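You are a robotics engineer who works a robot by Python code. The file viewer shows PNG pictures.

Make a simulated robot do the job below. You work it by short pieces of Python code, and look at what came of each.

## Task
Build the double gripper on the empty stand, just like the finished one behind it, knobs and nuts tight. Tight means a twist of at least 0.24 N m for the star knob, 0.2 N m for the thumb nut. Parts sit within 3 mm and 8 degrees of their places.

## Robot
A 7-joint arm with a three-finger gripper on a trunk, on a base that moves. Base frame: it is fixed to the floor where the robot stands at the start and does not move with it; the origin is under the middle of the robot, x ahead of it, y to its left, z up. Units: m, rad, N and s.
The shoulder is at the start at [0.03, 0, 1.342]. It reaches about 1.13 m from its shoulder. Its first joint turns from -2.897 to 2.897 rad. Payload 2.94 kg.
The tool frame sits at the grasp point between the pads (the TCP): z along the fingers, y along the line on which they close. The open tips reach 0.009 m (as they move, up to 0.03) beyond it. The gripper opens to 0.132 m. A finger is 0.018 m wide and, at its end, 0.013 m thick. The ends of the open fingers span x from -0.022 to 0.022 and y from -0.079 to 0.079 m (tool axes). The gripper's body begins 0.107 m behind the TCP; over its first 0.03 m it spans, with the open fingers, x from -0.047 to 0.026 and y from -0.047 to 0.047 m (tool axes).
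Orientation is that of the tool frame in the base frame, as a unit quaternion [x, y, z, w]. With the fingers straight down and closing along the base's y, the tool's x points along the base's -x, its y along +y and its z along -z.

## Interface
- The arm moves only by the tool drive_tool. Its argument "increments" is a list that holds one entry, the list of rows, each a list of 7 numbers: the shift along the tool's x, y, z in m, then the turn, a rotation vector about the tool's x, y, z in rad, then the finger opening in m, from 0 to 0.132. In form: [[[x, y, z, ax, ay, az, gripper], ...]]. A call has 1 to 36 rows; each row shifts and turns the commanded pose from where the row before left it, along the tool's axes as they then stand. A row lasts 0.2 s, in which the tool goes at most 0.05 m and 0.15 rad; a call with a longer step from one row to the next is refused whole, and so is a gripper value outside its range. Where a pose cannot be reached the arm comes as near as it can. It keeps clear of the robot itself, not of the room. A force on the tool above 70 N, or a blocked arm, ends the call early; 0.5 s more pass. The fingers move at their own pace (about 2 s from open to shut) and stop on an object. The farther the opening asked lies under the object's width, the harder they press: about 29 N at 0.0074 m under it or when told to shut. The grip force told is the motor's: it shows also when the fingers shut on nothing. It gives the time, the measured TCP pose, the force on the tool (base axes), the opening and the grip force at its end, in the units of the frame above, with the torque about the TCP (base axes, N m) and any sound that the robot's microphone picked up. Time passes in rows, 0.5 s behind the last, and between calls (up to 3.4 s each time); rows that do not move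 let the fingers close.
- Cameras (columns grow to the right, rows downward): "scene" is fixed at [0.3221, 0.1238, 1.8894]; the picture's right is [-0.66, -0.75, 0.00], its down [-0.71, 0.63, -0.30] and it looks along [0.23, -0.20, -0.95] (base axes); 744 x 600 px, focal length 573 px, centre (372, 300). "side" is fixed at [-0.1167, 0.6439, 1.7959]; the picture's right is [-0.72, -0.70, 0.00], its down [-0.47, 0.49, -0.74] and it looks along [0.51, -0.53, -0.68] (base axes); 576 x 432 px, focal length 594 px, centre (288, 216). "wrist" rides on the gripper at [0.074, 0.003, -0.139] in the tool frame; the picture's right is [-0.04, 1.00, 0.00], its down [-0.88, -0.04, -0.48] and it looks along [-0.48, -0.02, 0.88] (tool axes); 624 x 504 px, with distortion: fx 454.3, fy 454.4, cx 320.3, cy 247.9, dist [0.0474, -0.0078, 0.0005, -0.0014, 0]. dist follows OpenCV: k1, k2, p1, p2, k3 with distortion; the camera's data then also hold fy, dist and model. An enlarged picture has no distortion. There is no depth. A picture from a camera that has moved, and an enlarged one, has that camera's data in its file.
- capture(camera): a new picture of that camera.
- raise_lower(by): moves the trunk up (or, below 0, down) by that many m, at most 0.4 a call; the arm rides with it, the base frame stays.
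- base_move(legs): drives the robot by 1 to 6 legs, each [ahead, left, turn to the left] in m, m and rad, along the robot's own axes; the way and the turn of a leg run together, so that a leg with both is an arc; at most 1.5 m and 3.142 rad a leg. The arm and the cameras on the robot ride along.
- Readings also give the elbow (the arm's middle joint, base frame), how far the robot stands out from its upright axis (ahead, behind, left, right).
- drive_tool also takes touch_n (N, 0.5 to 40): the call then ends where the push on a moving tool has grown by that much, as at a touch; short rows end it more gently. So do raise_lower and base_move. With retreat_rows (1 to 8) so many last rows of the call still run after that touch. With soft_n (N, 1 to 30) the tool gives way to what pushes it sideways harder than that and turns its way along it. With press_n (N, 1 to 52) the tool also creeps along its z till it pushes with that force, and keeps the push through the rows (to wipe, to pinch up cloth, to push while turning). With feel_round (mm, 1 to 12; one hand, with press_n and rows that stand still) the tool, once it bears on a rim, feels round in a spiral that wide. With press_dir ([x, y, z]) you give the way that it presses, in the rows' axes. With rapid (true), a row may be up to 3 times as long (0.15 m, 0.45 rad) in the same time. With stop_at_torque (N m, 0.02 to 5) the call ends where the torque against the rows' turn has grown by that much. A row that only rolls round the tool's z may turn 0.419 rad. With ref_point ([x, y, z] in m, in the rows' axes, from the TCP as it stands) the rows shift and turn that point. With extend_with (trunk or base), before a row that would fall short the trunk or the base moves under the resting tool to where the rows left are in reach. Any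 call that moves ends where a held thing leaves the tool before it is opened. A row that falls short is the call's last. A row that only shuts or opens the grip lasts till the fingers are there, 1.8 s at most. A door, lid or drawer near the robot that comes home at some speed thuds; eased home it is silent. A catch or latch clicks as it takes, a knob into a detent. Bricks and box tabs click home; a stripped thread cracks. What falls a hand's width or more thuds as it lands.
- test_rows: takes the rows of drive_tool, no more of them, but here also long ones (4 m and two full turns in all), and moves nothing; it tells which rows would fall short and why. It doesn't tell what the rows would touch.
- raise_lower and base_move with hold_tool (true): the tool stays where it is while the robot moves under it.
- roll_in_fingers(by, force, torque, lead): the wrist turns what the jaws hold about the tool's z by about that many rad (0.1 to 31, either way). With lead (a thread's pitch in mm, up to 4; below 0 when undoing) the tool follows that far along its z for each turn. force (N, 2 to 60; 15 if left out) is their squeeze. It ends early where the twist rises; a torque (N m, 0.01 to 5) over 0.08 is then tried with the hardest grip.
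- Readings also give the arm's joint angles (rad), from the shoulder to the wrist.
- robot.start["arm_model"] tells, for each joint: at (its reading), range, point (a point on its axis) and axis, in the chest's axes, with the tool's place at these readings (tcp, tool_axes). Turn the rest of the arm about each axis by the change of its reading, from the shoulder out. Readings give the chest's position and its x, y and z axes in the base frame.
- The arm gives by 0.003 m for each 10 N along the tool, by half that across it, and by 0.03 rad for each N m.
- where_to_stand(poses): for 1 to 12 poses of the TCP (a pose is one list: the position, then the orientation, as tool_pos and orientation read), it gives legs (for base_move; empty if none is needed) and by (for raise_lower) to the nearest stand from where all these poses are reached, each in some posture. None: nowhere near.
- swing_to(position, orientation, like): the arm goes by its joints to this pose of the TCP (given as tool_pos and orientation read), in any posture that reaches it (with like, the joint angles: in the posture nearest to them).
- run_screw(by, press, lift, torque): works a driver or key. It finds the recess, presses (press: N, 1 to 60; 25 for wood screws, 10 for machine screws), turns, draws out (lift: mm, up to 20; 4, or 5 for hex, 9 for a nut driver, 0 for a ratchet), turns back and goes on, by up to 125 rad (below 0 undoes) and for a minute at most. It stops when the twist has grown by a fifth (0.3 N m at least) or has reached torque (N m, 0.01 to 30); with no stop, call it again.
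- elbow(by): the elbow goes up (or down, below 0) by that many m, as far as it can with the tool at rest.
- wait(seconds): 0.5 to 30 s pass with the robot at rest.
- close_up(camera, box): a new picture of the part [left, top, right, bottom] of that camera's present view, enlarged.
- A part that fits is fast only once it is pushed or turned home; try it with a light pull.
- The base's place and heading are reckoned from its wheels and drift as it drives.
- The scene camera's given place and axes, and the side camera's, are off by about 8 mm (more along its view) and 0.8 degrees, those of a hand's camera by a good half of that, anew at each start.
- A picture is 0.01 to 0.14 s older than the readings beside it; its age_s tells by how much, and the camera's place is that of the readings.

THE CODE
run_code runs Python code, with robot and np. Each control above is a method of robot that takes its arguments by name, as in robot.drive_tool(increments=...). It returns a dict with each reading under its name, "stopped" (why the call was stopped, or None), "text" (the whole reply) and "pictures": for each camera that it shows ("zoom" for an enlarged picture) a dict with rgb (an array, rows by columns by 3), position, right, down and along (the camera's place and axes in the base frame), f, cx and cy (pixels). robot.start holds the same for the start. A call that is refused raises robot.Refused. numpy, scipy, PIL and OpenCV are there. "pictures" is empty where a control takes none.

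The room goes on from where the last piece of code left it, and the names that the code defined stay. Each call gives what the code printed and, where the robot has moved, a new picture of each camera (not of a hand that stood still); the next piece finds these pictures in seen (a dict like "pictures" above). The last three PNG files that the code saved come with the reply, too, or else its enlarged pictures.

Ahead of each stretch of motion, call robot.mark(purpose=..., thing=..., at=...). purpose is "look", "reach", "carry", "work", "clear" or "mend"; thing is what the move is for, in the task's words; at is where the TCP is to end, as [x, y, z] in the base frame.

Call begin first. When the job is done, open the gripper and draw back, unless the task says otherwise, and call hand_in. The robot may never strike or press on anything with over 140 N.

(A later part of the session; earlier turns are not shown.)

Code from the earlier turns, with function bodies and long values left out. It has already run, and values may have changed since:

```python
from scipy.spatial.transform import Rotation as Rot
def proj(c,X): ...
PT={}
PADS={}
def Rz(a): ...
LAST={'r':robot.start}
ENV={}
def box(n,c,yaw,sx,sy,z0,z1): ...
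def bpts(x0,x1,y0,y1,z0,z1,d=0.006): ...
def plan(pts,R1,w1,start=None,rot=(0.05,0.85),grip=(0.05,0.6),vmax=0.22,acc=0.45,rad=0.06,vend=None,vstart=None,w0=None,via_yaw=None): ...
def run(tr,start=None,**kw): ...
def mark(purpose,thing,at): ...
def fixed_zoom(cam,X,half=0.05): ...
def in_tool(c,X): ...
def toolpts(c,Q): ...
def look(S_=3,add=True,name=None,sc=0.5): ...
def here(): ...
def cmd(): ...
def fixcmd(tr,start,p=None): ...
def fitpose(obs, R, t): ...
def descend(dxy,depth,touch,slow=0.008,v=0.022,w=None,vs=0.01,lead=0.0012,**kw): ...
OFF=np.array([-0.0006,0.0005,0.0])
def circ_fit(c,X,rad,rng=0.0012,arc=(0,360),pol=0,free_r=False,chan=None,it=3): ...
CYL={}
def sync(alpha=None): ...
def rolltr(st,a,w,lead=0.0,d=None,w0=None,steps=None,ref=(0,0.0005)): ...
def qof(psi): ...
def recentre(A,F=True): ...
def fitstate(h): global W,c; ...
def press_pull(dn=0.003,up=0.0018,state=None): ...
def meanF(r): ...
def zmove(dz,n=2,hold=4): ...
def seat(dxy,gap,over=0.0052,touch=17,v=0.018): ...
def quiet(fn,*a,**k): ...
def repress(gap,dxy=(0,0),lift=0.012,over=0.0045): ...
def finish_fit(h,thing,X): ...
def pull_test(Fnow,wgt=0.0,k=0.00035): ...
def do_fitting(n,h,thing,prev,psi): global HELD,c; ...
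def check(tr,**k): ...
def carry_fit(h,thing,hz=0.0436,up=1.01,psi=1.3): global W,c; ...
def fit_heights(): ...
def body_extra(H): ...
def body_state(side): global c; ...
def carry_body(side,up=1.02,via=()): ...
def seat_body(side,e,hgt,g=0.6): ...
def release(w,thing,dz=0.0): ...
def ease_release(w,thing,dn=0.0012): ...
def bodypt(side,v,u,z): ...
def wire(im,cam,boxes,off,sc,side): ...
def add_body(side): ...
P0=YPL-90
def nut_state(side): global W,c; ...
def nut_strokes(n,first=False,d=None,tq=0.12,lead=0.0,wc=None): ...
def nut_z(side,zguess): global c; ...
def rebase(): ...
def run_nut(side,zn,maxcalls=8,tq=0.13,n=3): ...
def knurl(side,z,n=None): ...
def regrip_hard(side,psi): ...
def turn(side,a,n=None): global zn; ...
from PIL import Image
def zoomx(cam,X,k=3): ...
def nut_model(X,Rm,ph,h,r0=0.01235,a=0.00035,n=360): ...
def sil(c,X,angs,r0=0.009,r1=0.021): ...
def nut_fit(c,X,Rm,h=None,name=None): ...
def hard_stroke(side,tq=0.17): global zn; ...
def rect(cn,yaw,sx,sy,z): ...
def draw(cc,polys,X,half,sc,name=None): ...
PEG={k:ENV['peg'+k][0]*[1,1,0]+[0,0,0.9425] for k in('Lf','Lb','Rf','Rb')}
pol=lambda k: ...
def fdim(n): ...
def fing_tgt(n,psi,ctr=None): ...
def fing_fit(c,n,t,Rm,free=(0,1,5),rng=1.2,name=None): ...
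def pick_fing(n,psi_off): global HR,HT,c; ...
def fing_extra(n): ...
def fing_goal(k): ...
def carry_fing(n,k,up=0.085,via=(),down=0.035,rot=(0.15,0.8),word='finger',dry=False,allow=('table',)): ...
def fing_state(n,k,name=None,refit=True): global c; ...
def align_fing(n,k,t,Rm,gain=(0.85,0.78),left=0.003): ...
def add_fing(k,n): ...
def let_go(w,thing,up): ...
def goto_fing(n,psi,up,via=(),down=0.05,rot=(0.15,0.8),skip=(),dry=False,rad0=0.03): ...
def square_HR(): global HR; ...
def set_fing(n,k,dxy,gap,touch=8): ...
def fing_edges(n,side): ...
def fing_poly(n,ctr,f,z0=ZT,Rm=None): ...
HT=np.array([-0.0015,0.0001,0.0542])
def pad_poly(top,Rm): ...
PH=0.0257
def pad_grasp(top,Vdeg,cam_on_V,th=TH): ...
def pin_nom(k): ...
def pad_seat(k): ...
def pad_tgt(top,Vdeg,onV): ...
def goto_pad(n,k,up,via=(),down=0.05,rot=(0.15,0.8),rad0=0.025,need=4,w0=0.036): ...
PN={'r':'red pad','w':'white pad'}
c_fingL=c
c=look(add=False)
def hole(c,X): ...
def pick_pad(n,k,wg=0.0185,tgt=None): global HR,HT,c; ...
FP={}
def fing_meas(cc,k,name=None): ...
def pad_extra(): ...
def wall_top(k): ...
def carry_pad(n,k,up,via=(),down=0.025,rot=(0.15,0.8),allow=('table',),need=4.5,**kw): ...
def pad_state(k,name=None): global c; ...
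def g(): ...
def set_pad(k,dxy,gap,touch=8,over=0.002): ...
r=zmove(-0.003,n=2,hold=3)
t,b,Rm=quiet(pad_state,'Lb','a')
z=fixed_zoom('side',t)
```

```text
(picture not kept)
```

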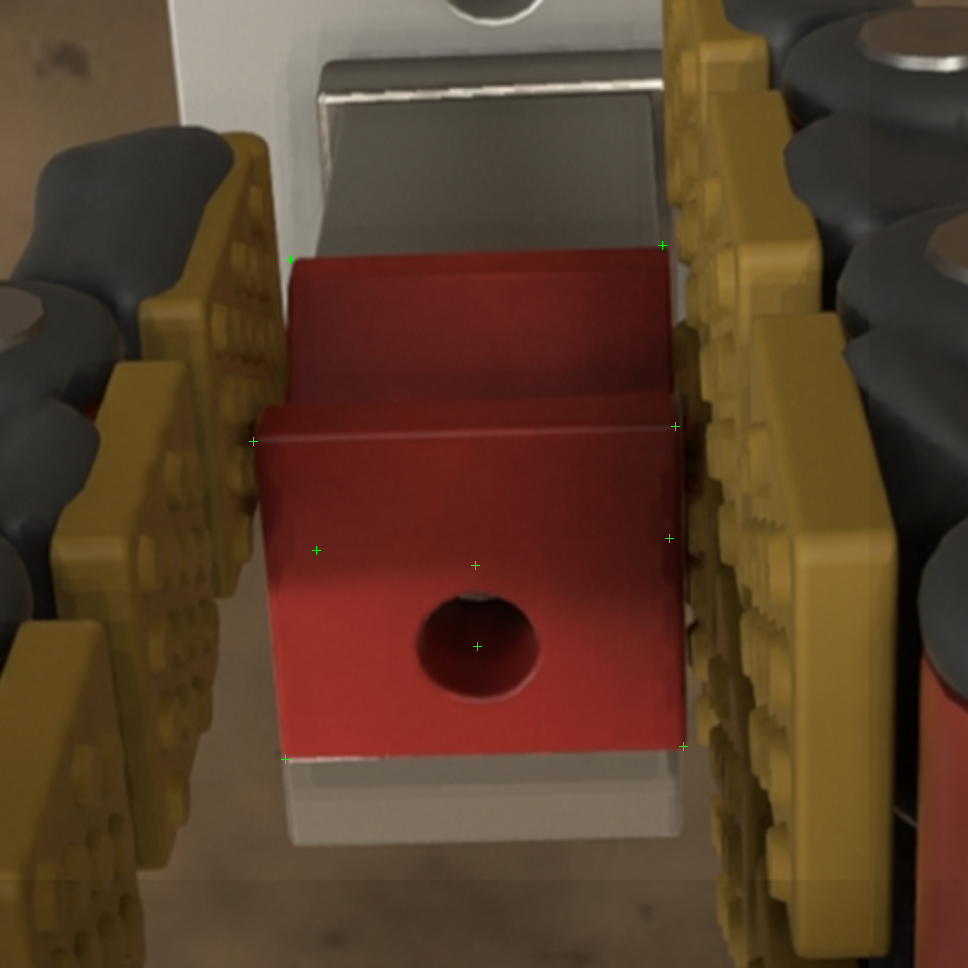

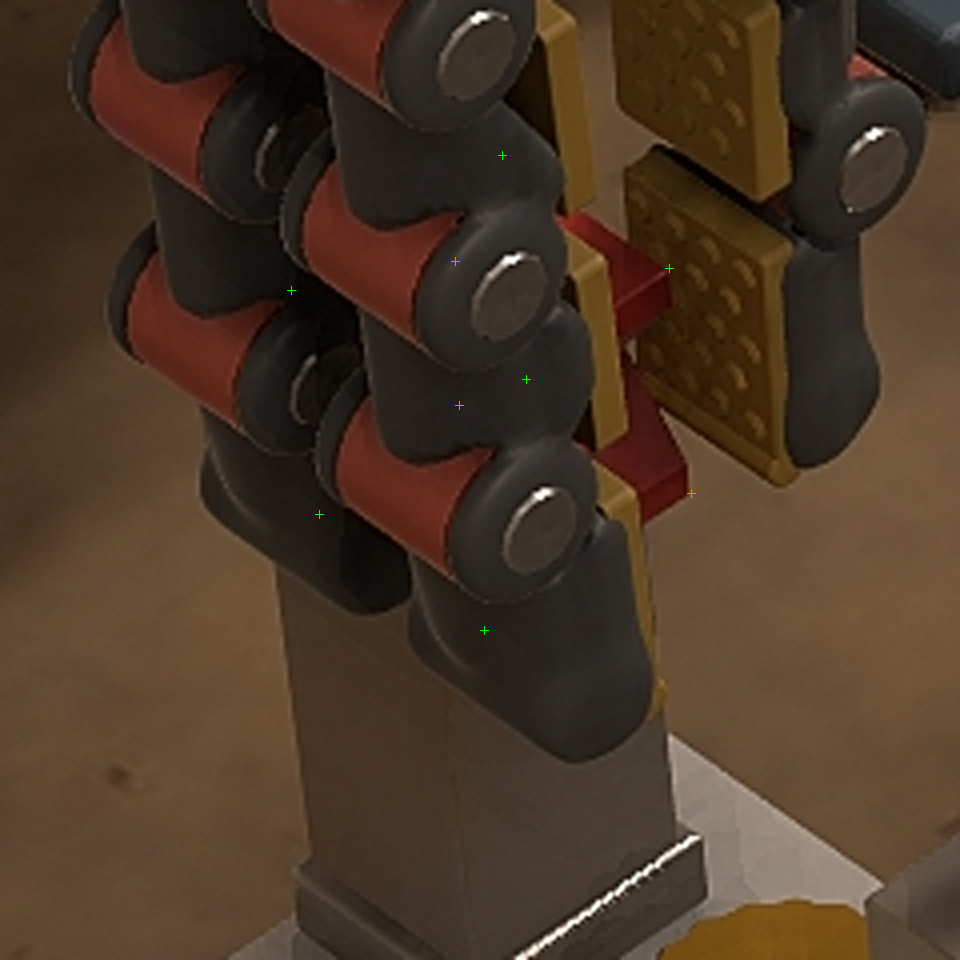

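```python
st=cmd(); tr=[(st[0]-[0,0,0.0015],st[1],0.012),(st[0]-[0,0,0.003],st[1],0.012),(st[0]-[0,0,0.005],st[1],0.012)]; tr+=[tr[-1]]*3
r=run(tr,start=st); print(meanF(r)); t,b,Rm=quiet(pad_state,'Lb')
```

```text
t 631.7 p [0.6088 0.1118 1.0091] yaw 1.26 zaxis [ 0.014  -0.0018 -0.9999] F [-6.4, -0.8, 19.7] T [-0.06, -0.04, 0.01] w 0.0238 gf 28.5 stop None
    ['mean force: [-5.25, -0.69, 20.76]', "joints allow a turn about the tool's z of: [2.618, -3.142]"]
   map p [0.6073 0.1087 1.0106] yaw 1.25 err mm [ 0.6 -0.1  9. ] rot err mrad [ -1.7 -12.3  -1.1] q [-0.314, 0.087, 0.59, 1.74, -0.009, 0.712, 0.297] chest z 1.1892
[-5.25 -0.69 20.76]
   seen bottom vs pin [0.59 0.3 ] top vs sample -0.82 rot [-0.18 -0.55 -0.02] | image shift [0.02 0.02] r 3.49
at 632 s; pictures: scene, wrist, side, none.png
```

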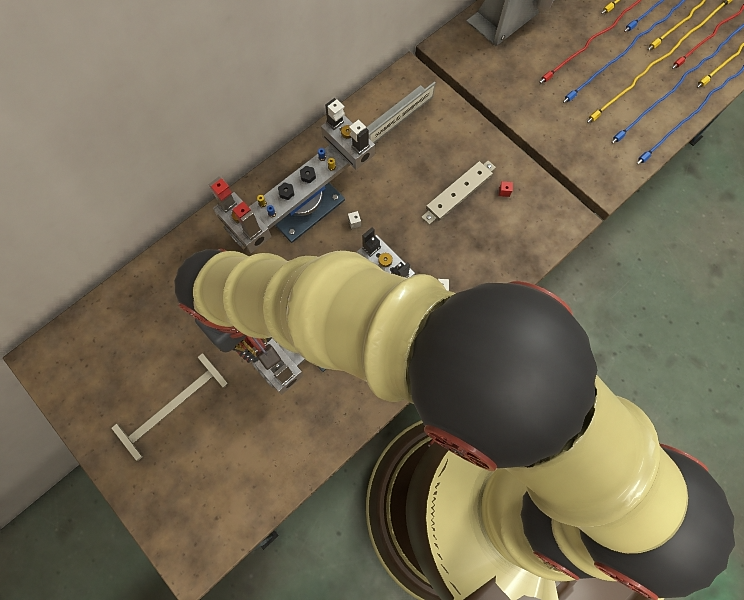

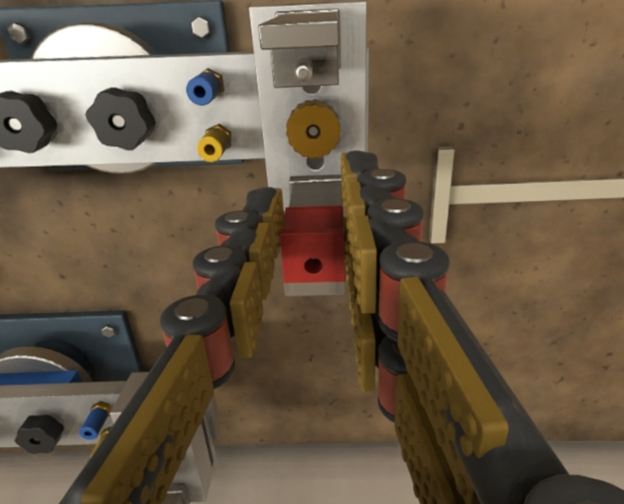

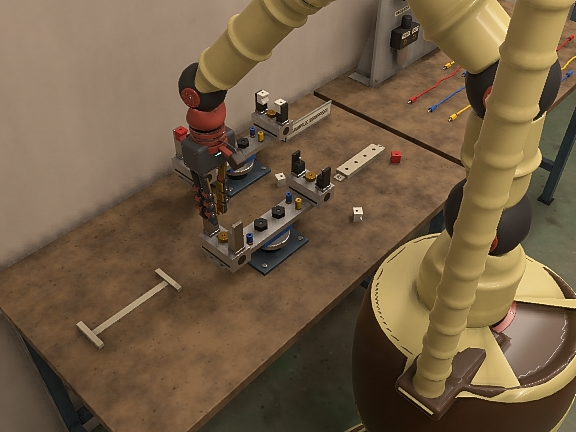

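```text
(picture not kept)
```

```python
def add_pad(k):
    box('pad'+k,FP[k]+fing_goal(k)[:,0]*0.0032,P0,0.021,0.0235,pad_seat(k)[2]-0.0265,pad_seat(k)[2]); CYL.pop('pin'+k,None)
add_pad('Lb')
quiet(let_go,0.036,'red pad',0.0083)
c=look(add=False); sync(); X,rd,ok=hole(c,[*FP['Lb'][:2],0.9985]); print('left at',(X-FP['Lb'])[:2]*1000,rd,ok)
r=goto_pad('wp2','Rf',1.056,via=[(0.715,-0.13,1.02)],down=0.06,rot=(0.12,0.7),rad0=0.022)
c=look(add=False); n='wp2'
draw(c,[pad_poly(PT[n],Rz(PADS[n]))],PT[n]-[0,0,0.008],150,3.2,'a');
```

```text
t 632.9 F [0.6, 0.1, 0.4] T [-0.01, 0.02, 0.0] w 0.0362 gf 0.1 stop None
locate n 93 rms px 0.34 dt mm [ 0.29 -0.32 -0.2 ] drot mrad [-0.2 -0.4 -0.4] sig [0.05 0.06 0.04 0.11 0.14 0.06]
   cam tcp [0.6072 0.1091 1.0104] yaw 1.30 z [ 0.0029 -0.0036 -1.    ] read-cam mm [ 0.7 -1.3 -0.1]
   sync [ 1.  -0.2  0.5] [-3.8 -1.  -0.3]
left at [0.9866 0.1391] 0.003469629940679331 1.0
rows 17 clear [(5.4, 'padLb', 1), (5.4, 'wallLb', 1), (14.3, 'wp2', 16), (16.8, 'fingLb', 0), (17.7, 's_fl', 16)]
t 637.2 p [ 0.7435 -0.194   0.8647] yaw 65.76 zaxis [ 0.0055 -0.0012 -1.    ] F [0.4, -0.5, -0.8] T [-0.01, 0.0, -0.01] w 0.0398 gf 0.0 stop None
    ["joints allow a turn about the tool's z of: [4.363, -1.571]"]
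   map p [ 0.7419 -0.1967  0.8663] yaw 65.75 err mm [-1.3 -0.2 -1. ] rot err mrad [-0.8 -5.6  0.1] q [0.244, 0.553, 0.574, 1.349, 0.003, 0.653, -1.4] chest z 1.1889
locate n 29 rms px 0.90 dt mm [ 0.02 -1.37 -0.47] drot mrad [ 0.2 -0.6  0.7] sig [0.28 0.14 0.08 0.51 1.15 0.38]
   cam tcp [ 0.7421 -0.1967  0.8672] yaw 65.87 z [ 0.004   0.0006 -1.    ] read-cam mm [-0.2  0.  -1. ]
at 637 s; pictures: scene, wrist, side, none.png, a.png
```

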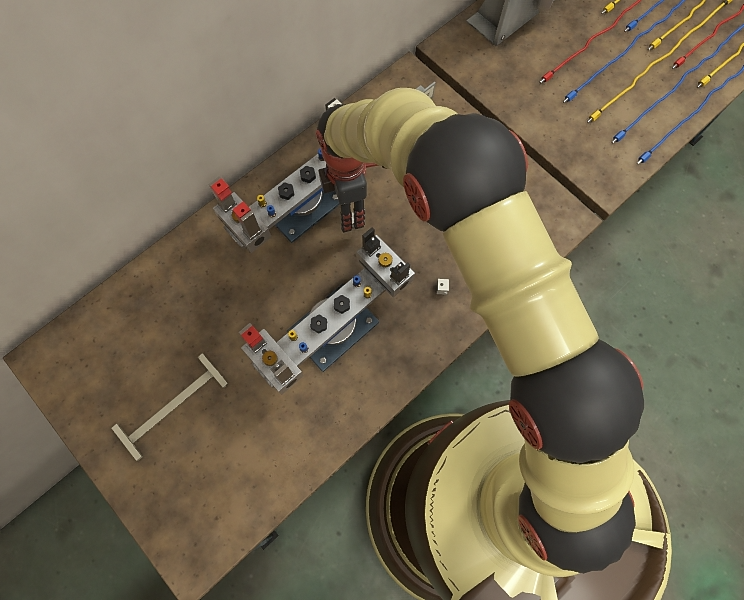

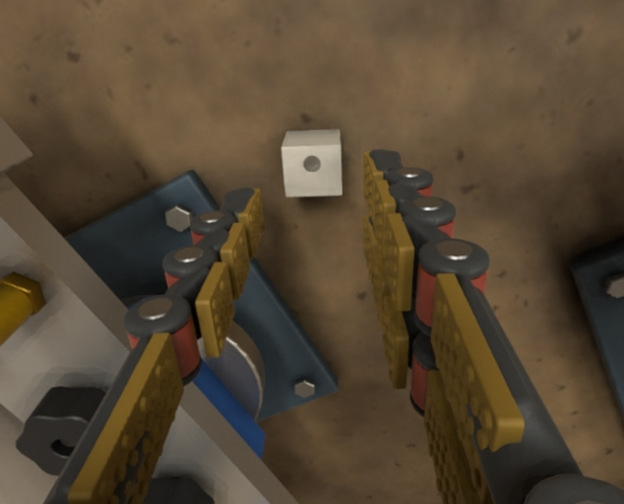

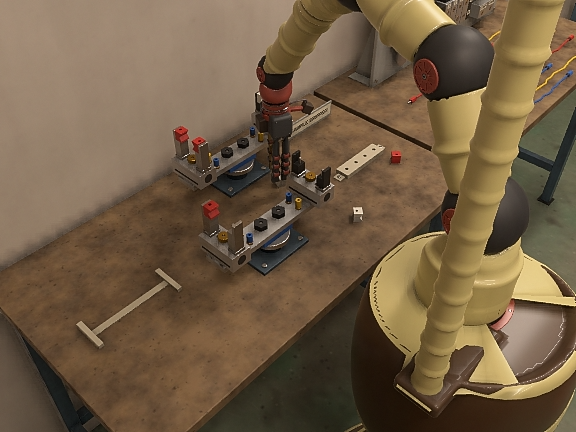

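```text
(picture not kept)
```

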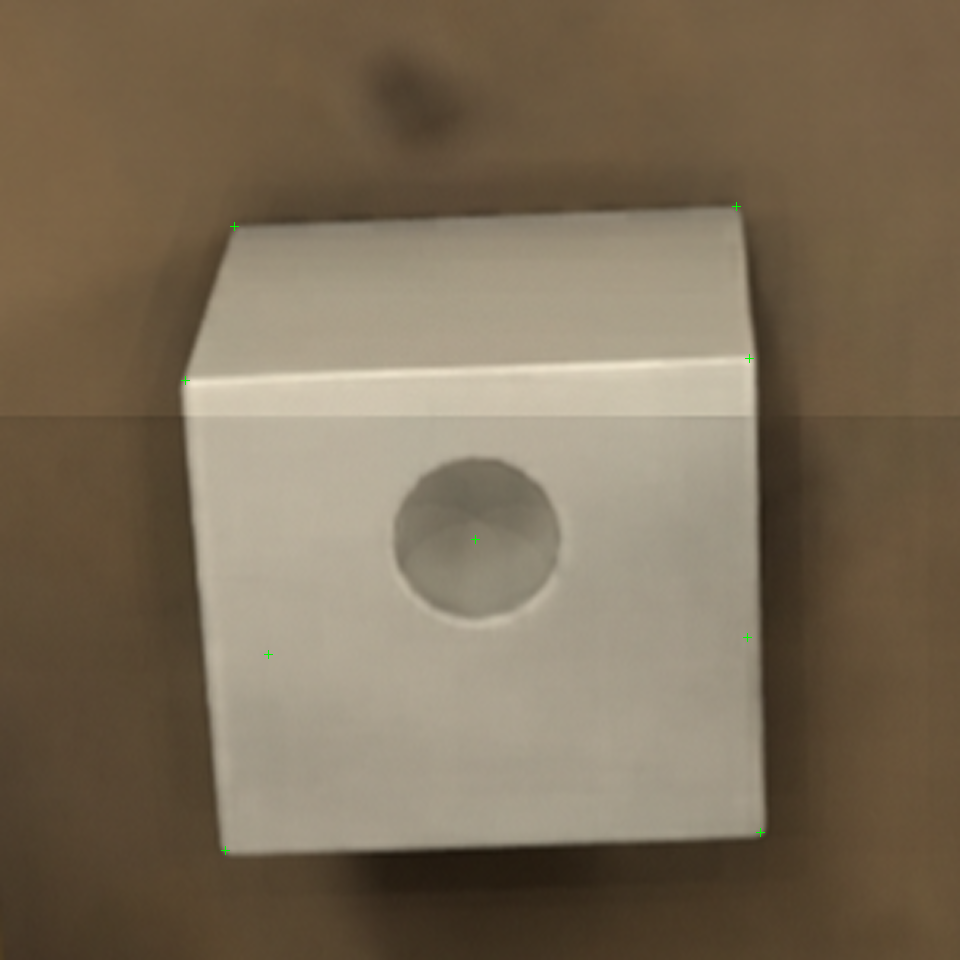

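```python
ims=[]
for k in('Rf','Rb'):
    z=fixed_zoom('scene',pin_nom(k)); Xp,rd,ok=circ_fit(z,pin_nom(k),0.0021,rng=0.001,free_r=True); print(k,((Xp-pin_nom(k))*1000).round(2),rd,ok); FP[k]=Xp
    ims.append(draw(z,[fing_poly('black',PEG[k]+Xp-pin_nom(k),0,0.927,fing_goal(k))],pin_nom(k)-[0,0,0.012],90,4))
Image.fromarray(np.hstack(ims)).save('b.png')
quiet(pick_pad,'wp2','Rf')
```

```text
Rf [0.72 0.11 0.  ] 0.0026264524047581207 0.5111111111111111
Rb [-0.03  0.34  0.  ] 0.0020994621903391904 0.8666666666666667
   seen hole [-0.03 -0.    0.  ] r 3.53 ok 1.00
rows 4 clear [(5.7, 'wp2', 1), (8.0, 'table', 3), (14.7, 's_stand', 2), (17.2, 's_fl', 0)]
t 638.4 F [-0.3, -0.7, -0.6] T [0.01, -0.01, 0.04] w 0.0351 gf 0.1 stop None
   seen in tool [ 0.0162 -0.0004  0.012 ] want [0.0155 0.     0.0122] moved [-0.03  0.04  0.  ]
t 640.3 F [-0.1, 0.1, -0.2] T [-0.01, -0.02, -0.01] w 0.0241 gf 16.5 stop None
   seen held [0.0162 0.     0.0123] r 3.54 ok 1.00
at 640 s; pictures: scene, wrist, side, b.png, none.png, a.png
```

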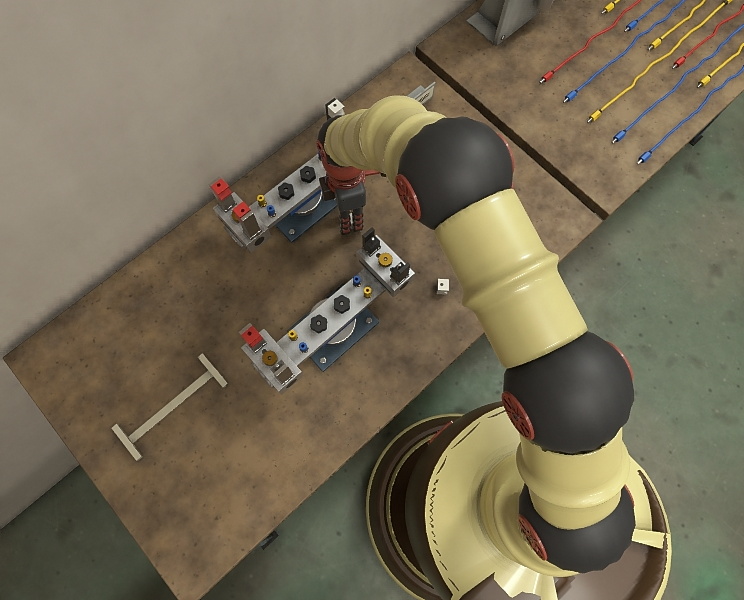

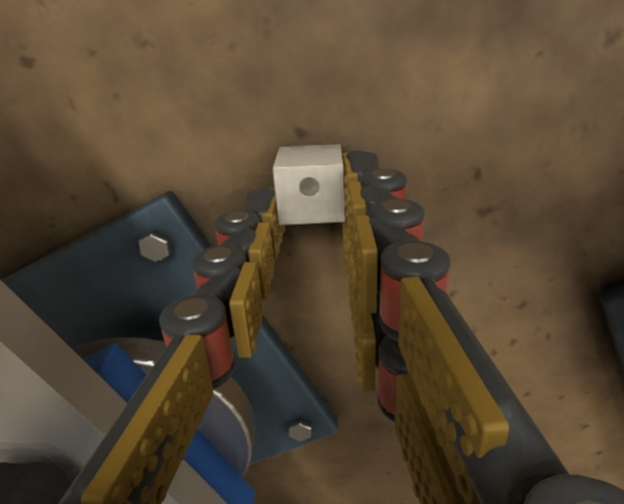

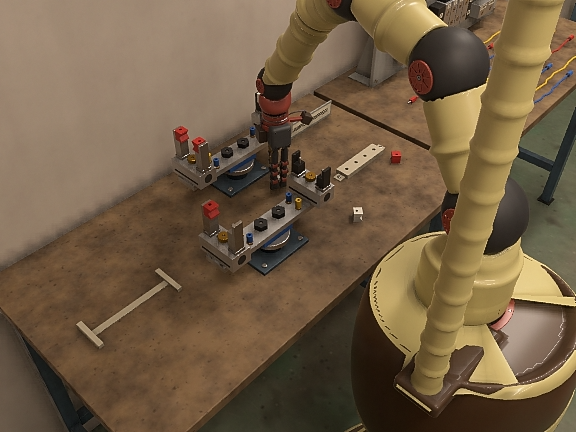

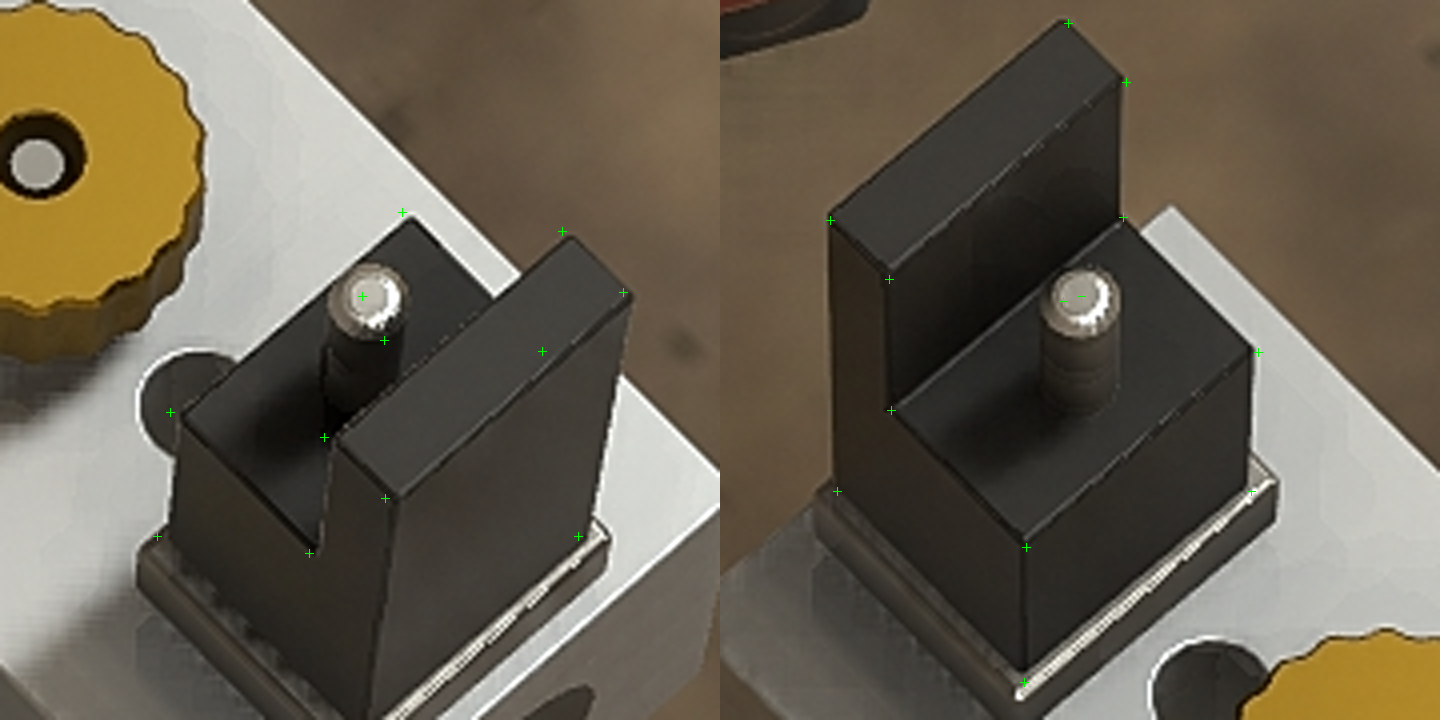

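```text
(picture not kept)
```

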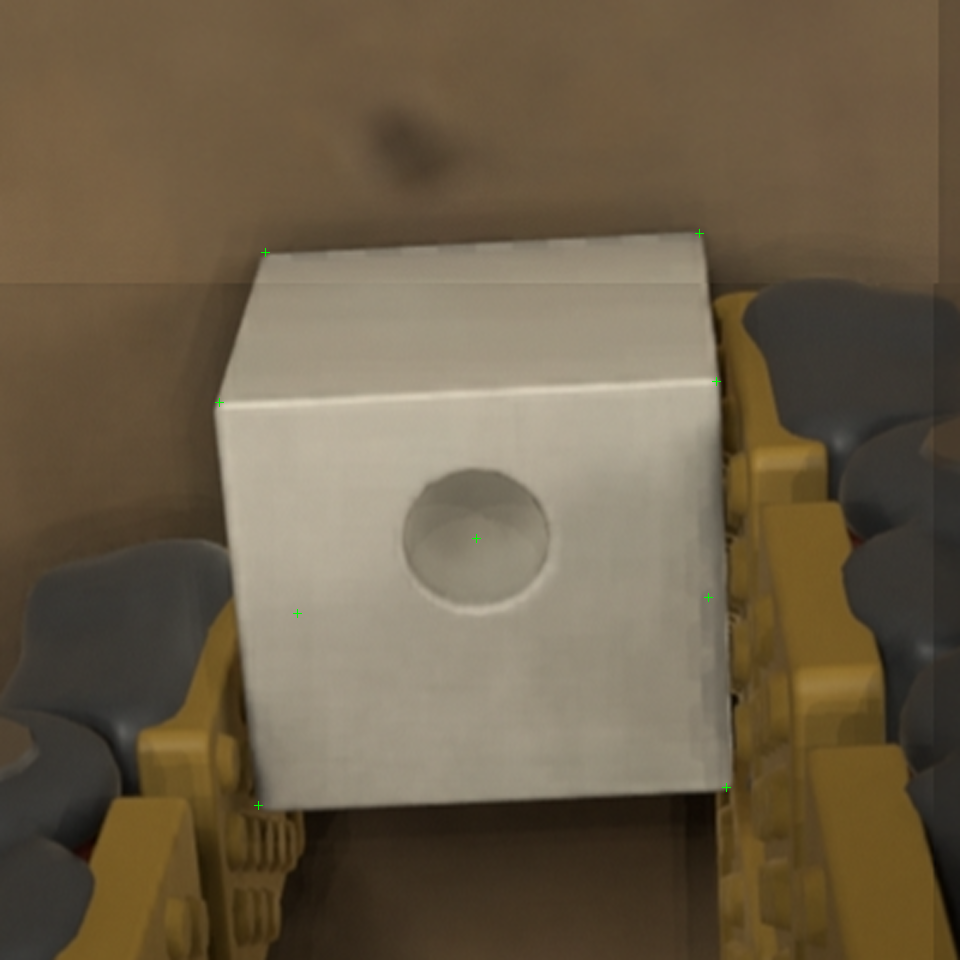

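```python
FP['Rf']=pin_nom('Rf')+[0.00025,-0.0003,0]
def g():
    carry_pad('wp2','Rf',0.205,down=0.024,rot=(0.25,0.85)); return pad_state('Rf')
t,b,Rm=quiet(g)
def fpoly(k): return fing_poly('steel' if k[0]=='L' else 'black',PEG[k]+FP[k]-pin_nom(k),0,0.927,fing_goal(k))
draw(c,[pad_poly(t,Rm),fpoly('Rf')],t-[0,0,0.025],190,2.6,'a')
z=fixed_zoom('side',t); draw(z,[pad_poly(t,Rm),fpoly('Rf')],t-[0,0,0.03],120,4,'b');
```

```text
rows 16 clear [(6.3, 'wallRf', 15), (8.7, 'table', 0), (13.5, 'pinRf', 15), (19.5, 's_stand', 0), (21.9, 's_fl', 0)]
t 643.8 F [-0.3, -0.4, -0.9] T [0.0, -0.02, 0.0] w 0.0241 gf 17.0 stop None
   seen bottom vs pin [0.14 1.46] top vs sample 31.23 rot [0.02 0.24 0.13] | image shift [ 0.12 -0.09] r 3.46
at 644 s; pictures: scene, wrist, side, none.png, a.png, b.png
```

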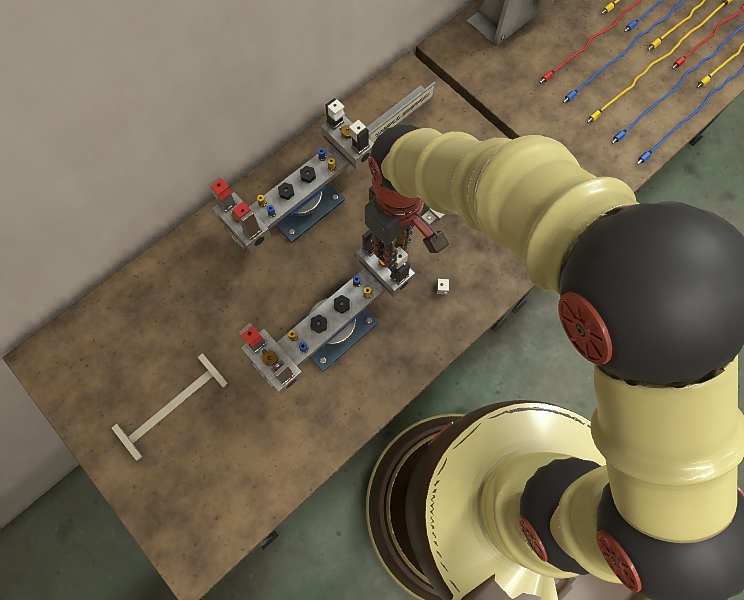

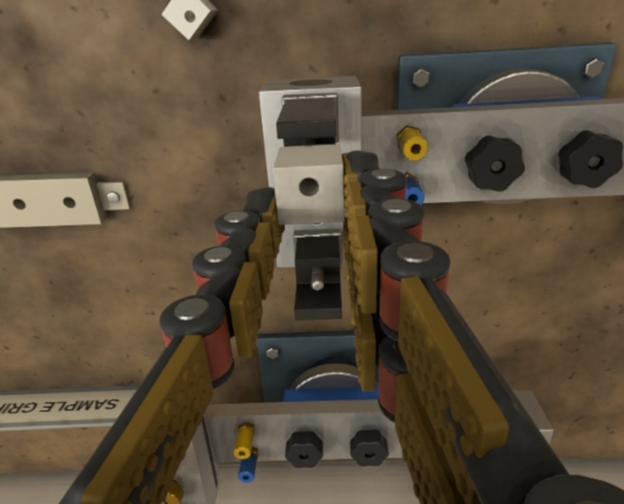

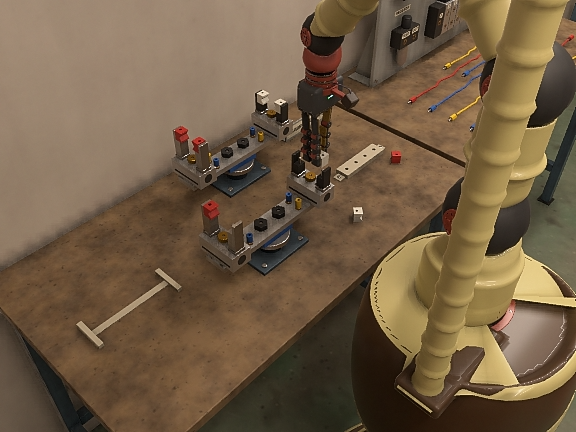

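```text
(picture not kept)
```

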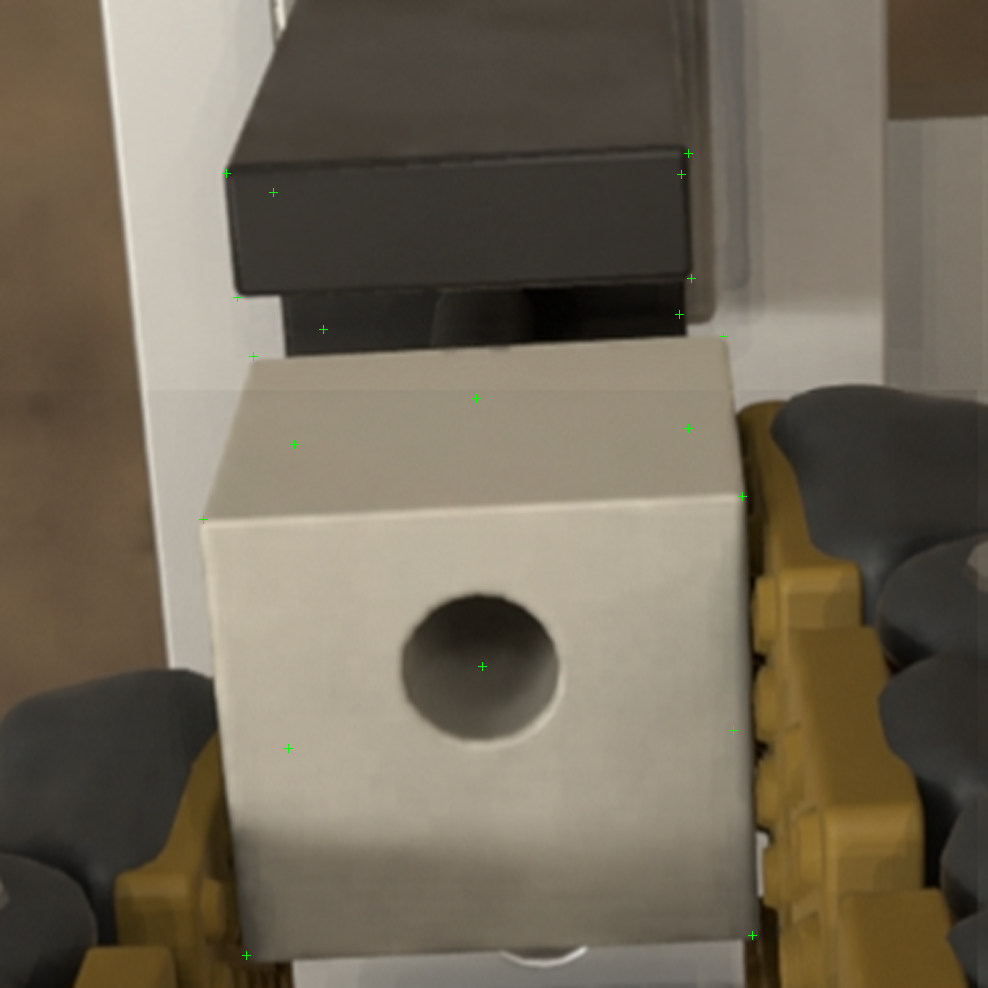

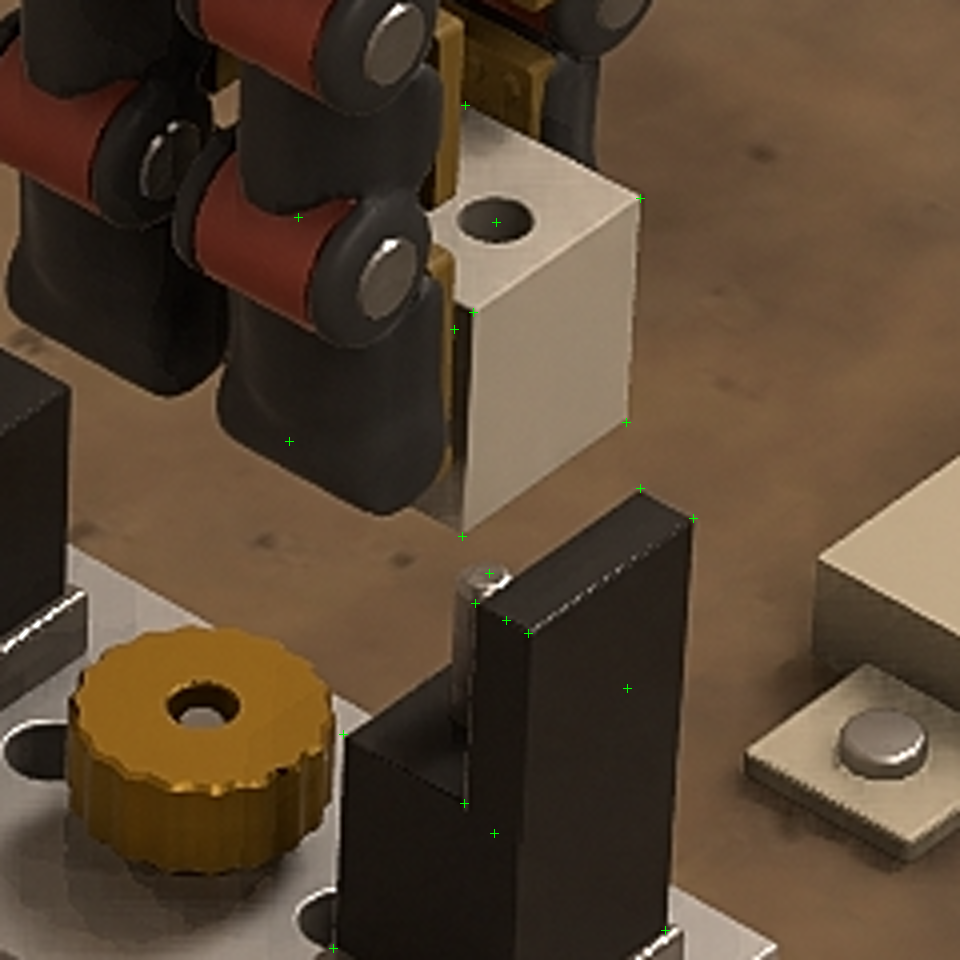

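```python
Xb=fing_meas(c,'Rb'); FP['Rb']=(FP['Rb']+Xb)/2
t,b,Rm=quiet(set_pad,'Rf',(0.0,-0.00085),0.0312,10,0.0028); print(LAST['r']['stopped'])
```

```text
seen pin Rb [-0.05  0.16  0.  ] r 2.06 ok 0.76
t 645.9 F [0.3, 0.5, 0.3] T [0.04, 0.01, -0.01] w 0.0241 gf 17.1 stop stopped in row 8: the force on the tool changed b
   seen bottom vs pin [1.27 0.65] top vs sample 13.51 rot [0.03 0.22 0.14] | image shift [ 0.98 -0.01] r 2.60
stopped in row 8: the force on the tool changed by as much as was asked; the commanded pose now lies on the row's line, as far along as the tool got
at 646 s; pictures: scene, wrist, side, none.png
```

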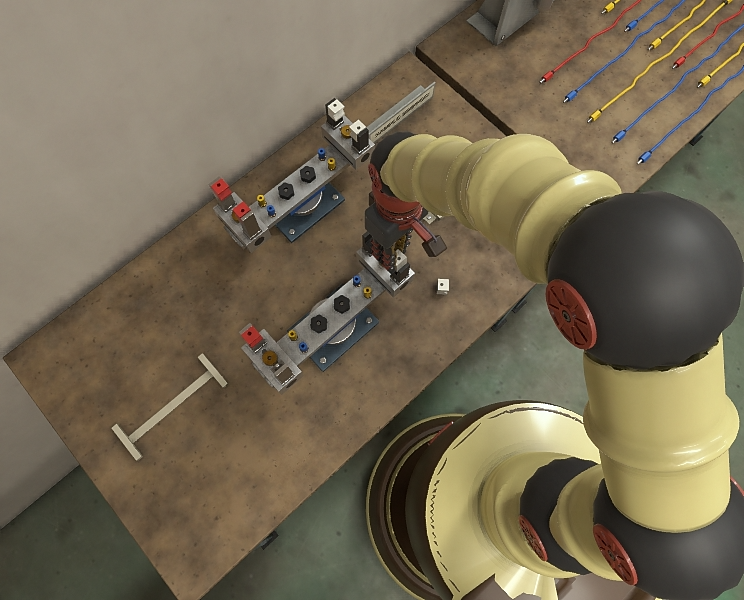

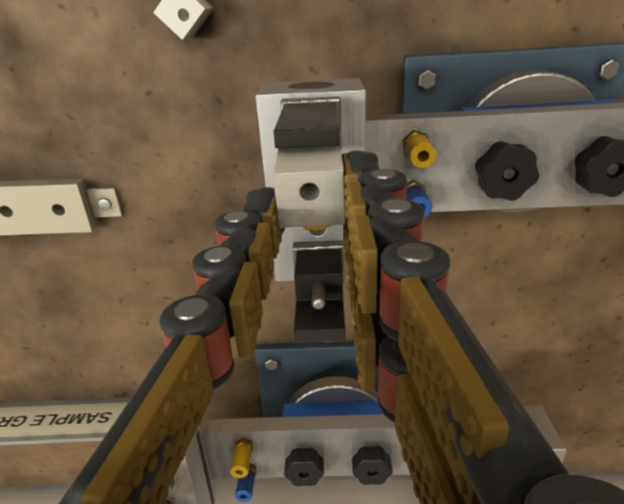

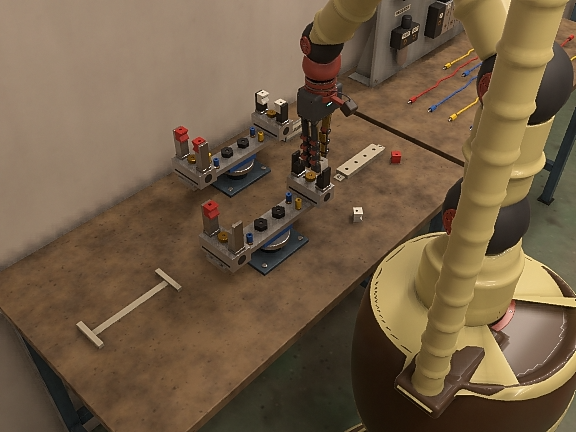

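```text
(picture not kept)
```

```python
draw(c,[pad_poly(t,Rm),fpoly('Rf')],t-[0,0,0.012],190,2.6,'a')
zs=fixed_zoom('side',t); draw(zs,[pad_poly(t,Rm),fpoly('Rf')],t-[0,0,0.02],100,4.8,'b')
zc=fixed_zoom('scene',t); draw(zc,[pad_poly(t,Rm),fpoly('Rf')],t-[0,0,0.02],120,4,'c');
```

```text
at 646 s; pictures: a.png, b.png, c.png
```

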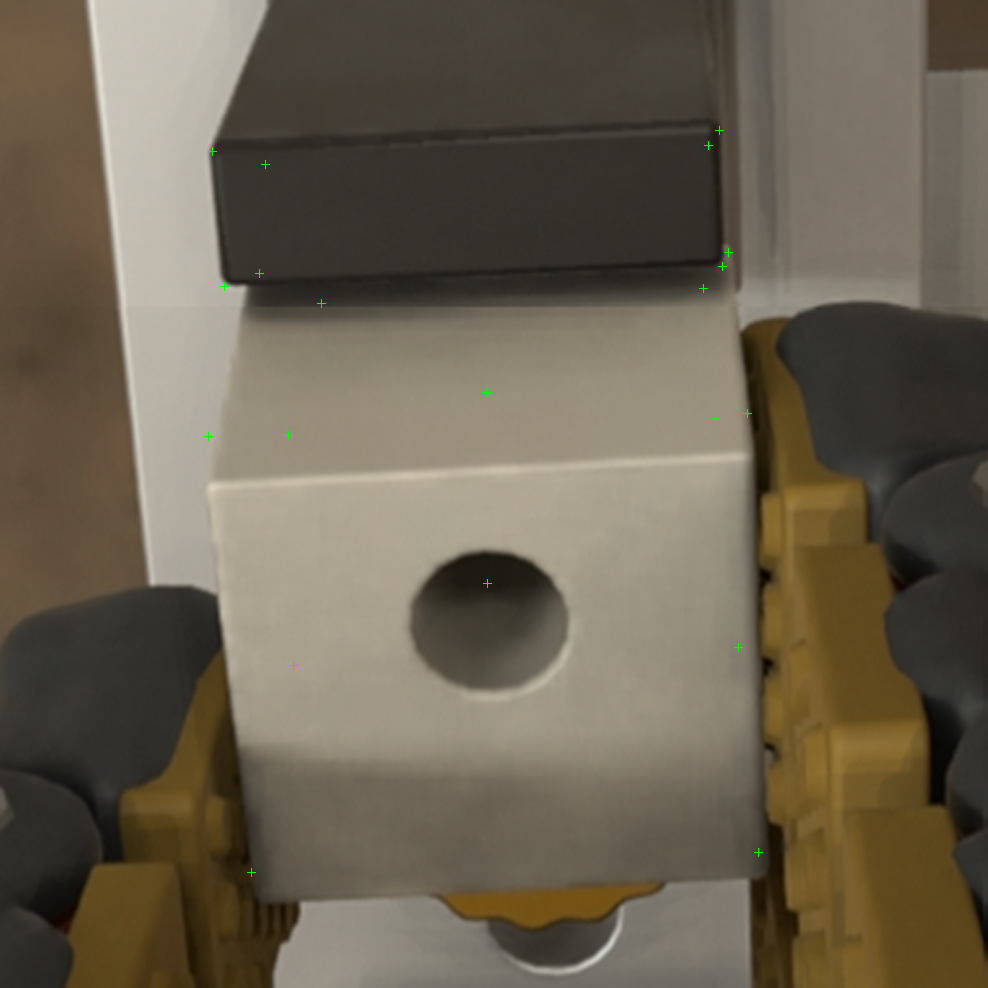

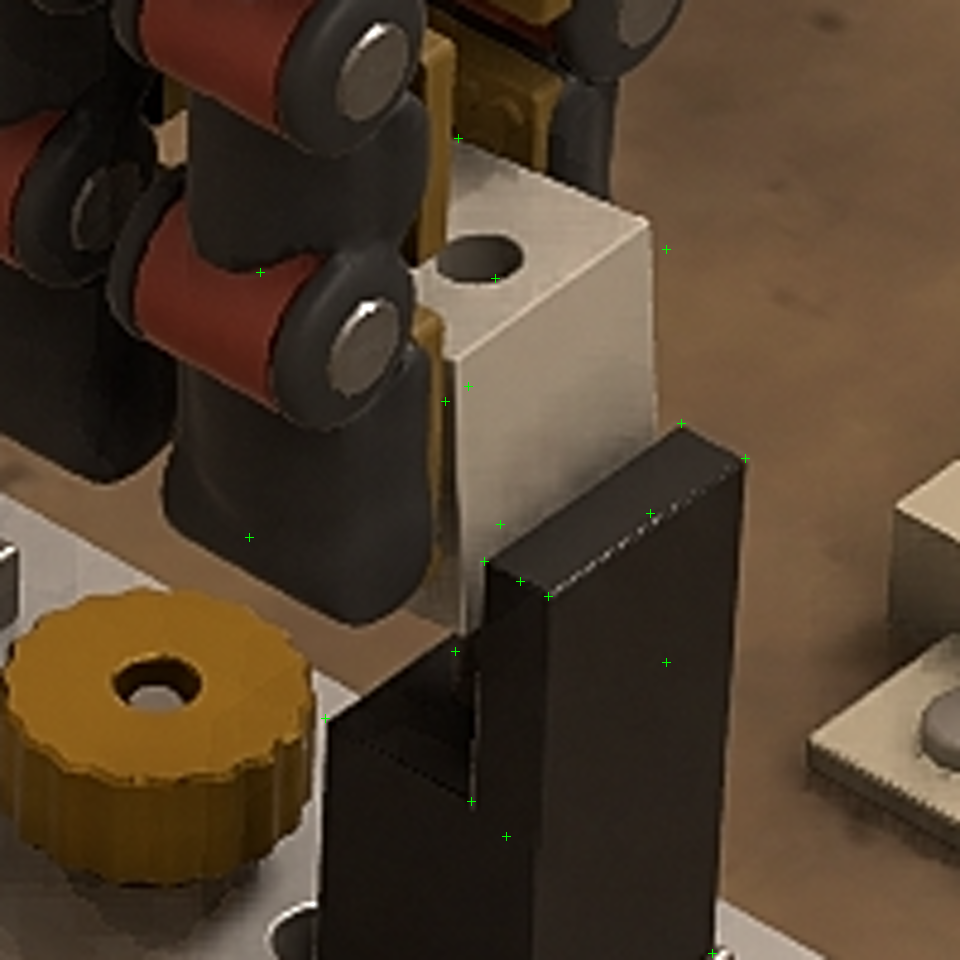

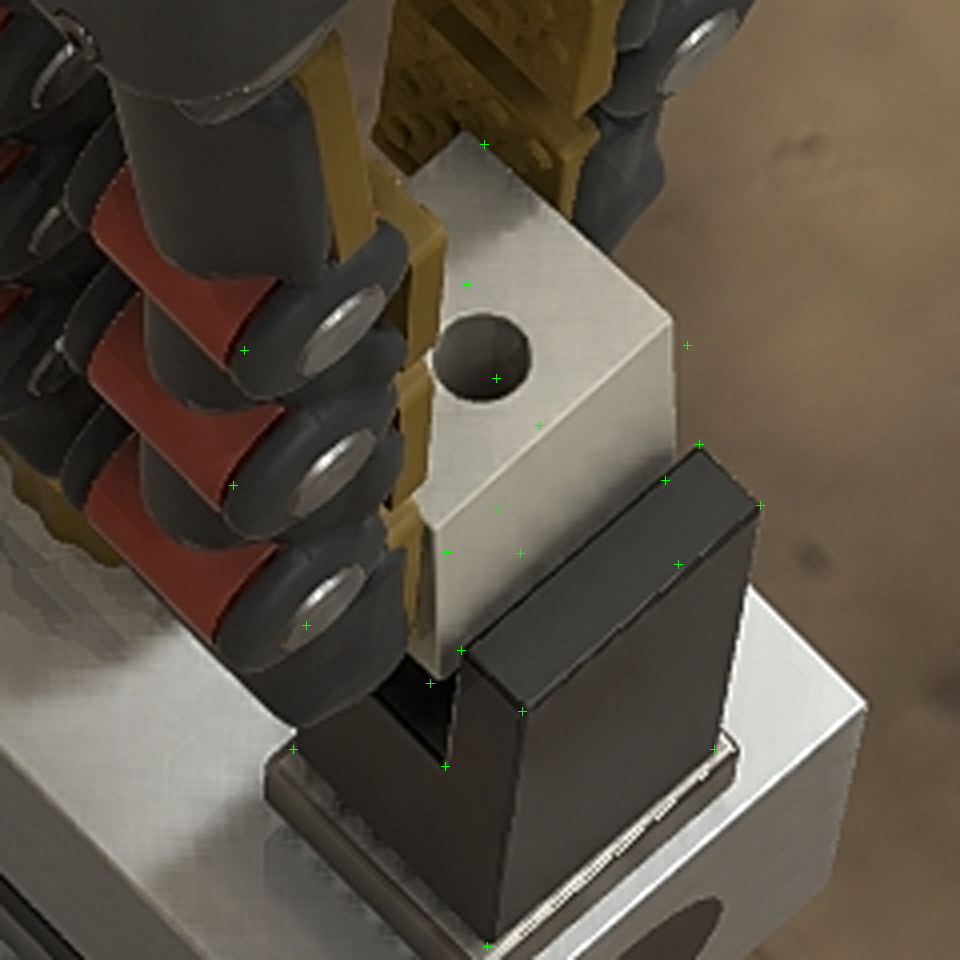

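```python
def uncrop(cc,X,half,sc,uv):
    u=proj(cc,X); return np.array([max(int(u[0]-half),0),max(int(u[1]-half),0)])+(np.array(uv)+0.5)/sc
w_=0.0118; a_,d_=-0.0073,0.0137
obs=[(c,P,uncrop(c,t-[0,0,0.012],190,2.6,uv)) for P,uv in(((a_,-w_,0),(209,486)),((a_,w_,0),(751,455)),((d_,-w_,0),(257,903)),((d_,w_,0),(767,877)),((0,0,0),(490,620)))]
obs+=[(zs,P,uncrop(zs,t-[0,0,0.02],100,4.8,uv)) for P,uv in(((a_,w_,0),(458,357)),((a_,-w_,0),(651,216)),((0,0,0),(480,258)),((a_,w_,-PH),(465,635)))]
obs+=[(zc,P,uncrop(zc,t-[0,0,0.02],120,4,uv)) for P,uv in(((a_,w_,0),(438,528)),((a_,-w_,0),(672,318)),((d_,-w_,0),(466,129)),((0,0,0),(482,357)),((a_,w_,-PH),(442,681)))]
Rp,tp=fitpose(obs,Rm,t); print(np.degrees(Rot.from_matrix(Rp@fing_goal('Rf').T).as_rotvec()))
bp_=tp-Rp[:,2]*PH; print('top vs pin',(tp-FP['Rf'])*1000,'bottom vs pin top',(bp_-FP['Rf'])*1000)
print(LAST['r']['text'])
```

```text
pose [ 0.5629 -0.1624  0.9943] yaw 2.25 up [0.0884 0.0058 0.9961] res 1.2
[-0.2936  5.0725  0.9381]
top vs pin [ 2.721   0.7972 25.0924] bottom vs pin top [ 0.4499  0.6471 -0.5067]
t: 645.9
tool_pos: [0.5785, -0.1601, 1.0041]
orientation: [-0.012, 1.0, 0.003, -0.001]
wrist_force: [0.3, 0.5, 0.3]
wrist_torque: [0.04, 0.01, -0.01]
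gripper_width: 0.0241
gripper_force: 17.1
joint angles: [0.264, 0.009, 0.621, 1.831, 0.01, 0.681, -0.298]
elbow: [0.2933, -0.0855, 1.5719]
joints allow a turn about the tool's z of: [3.142, -2.618]
trunk travel left (down, up): [-0.254, 0.286]
robot x, y, heading: [0.1024, -0.0396, -0.004]
stands out: [0.54, 0.299, 0.271, 0.27]
chest position: [0.1059, -0.0412, 1.1891]
chest axes: [[1.0, -0.0027, -0.0038], [0.0027, 1.0, 0.0], [0.0038, -0.0001, 1.0]]
stopped in row 8: the force on the tool changed by as much as was asked; the commanded pose now lies on the row's line, as far along as the tool got
at 646 s; pictures: none, as the robot has not moved
```

```python
p,R=here(); HT=in_tool(c,tp); HR=R.T@Rp; HB_=in_tool(c,bp_); print(HT,HB_)
sync(1.0); st=cmd(); piv=st[0]+st[1]@HB_; d=np.array([-0.0004,-0.0004,0.0002]); tr=[]
for f_ in(0.3,0.7,1.0):
    Rf_=Rot.from_rotvec(f_*np.radians([0.2,-4.7,0])).as_matrix()@st[1]; tr.append((piv+d*f_-Rf_@HB_,Rf_,LAST['wcmd']))
mark('mend','white pad',tr[-1][0]); r=run(tr,start=st)
t,b,Rm=quiet(pad_state,'Rf')
draw(c,[pad_poly(t,Rm),fpoly('Rf')],t-[0,0,0.012],190,2.6,'a')
zs=fixed_zoom('side',t); draw(zs,[pad_poly(t,Rm),fpoly('Rf')],t-[0,0,0.02],100,4.8,'b');
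```

```text
[0.0149 0.0002 0.0108] [ 0.0171 -0.0001  0.0365]
   sync [ 1.   1.5 -0.4] [0.6 3.8 2.4]
t 647.1 p [ 0.5752 -0.161   1.006 ] yaw 1.40 zaxis [ 0.0778  0.0109 -0.9969] F [0.2, 0.4, 0.3] T [-0.05, -0.02, 0.0] w 0.0241 gf 16.7 stop None
    ["joints allow a turn about the tool's z of: [3.316, -2.618]"]
   map p [ 0.5737 -0.1637  1.0074] yaw 1.39 err mm [-1.2 -0.4  0.8] rot err mrad [ 1.4  0.7 -1.7] q [0.283, -0.051, 0.642, 1.885, 0.059, 0.588, -0.358] chest z 1.1892
   seen bottom vs pin [-0.72  0.12] top vs sample 16.72 rot [0.06 0.24 0.86] | image shift [-0.06 -0.07] r 3.45
at 647 s; pictures: scene, wrist, side, none.png, a.png, b.png
```

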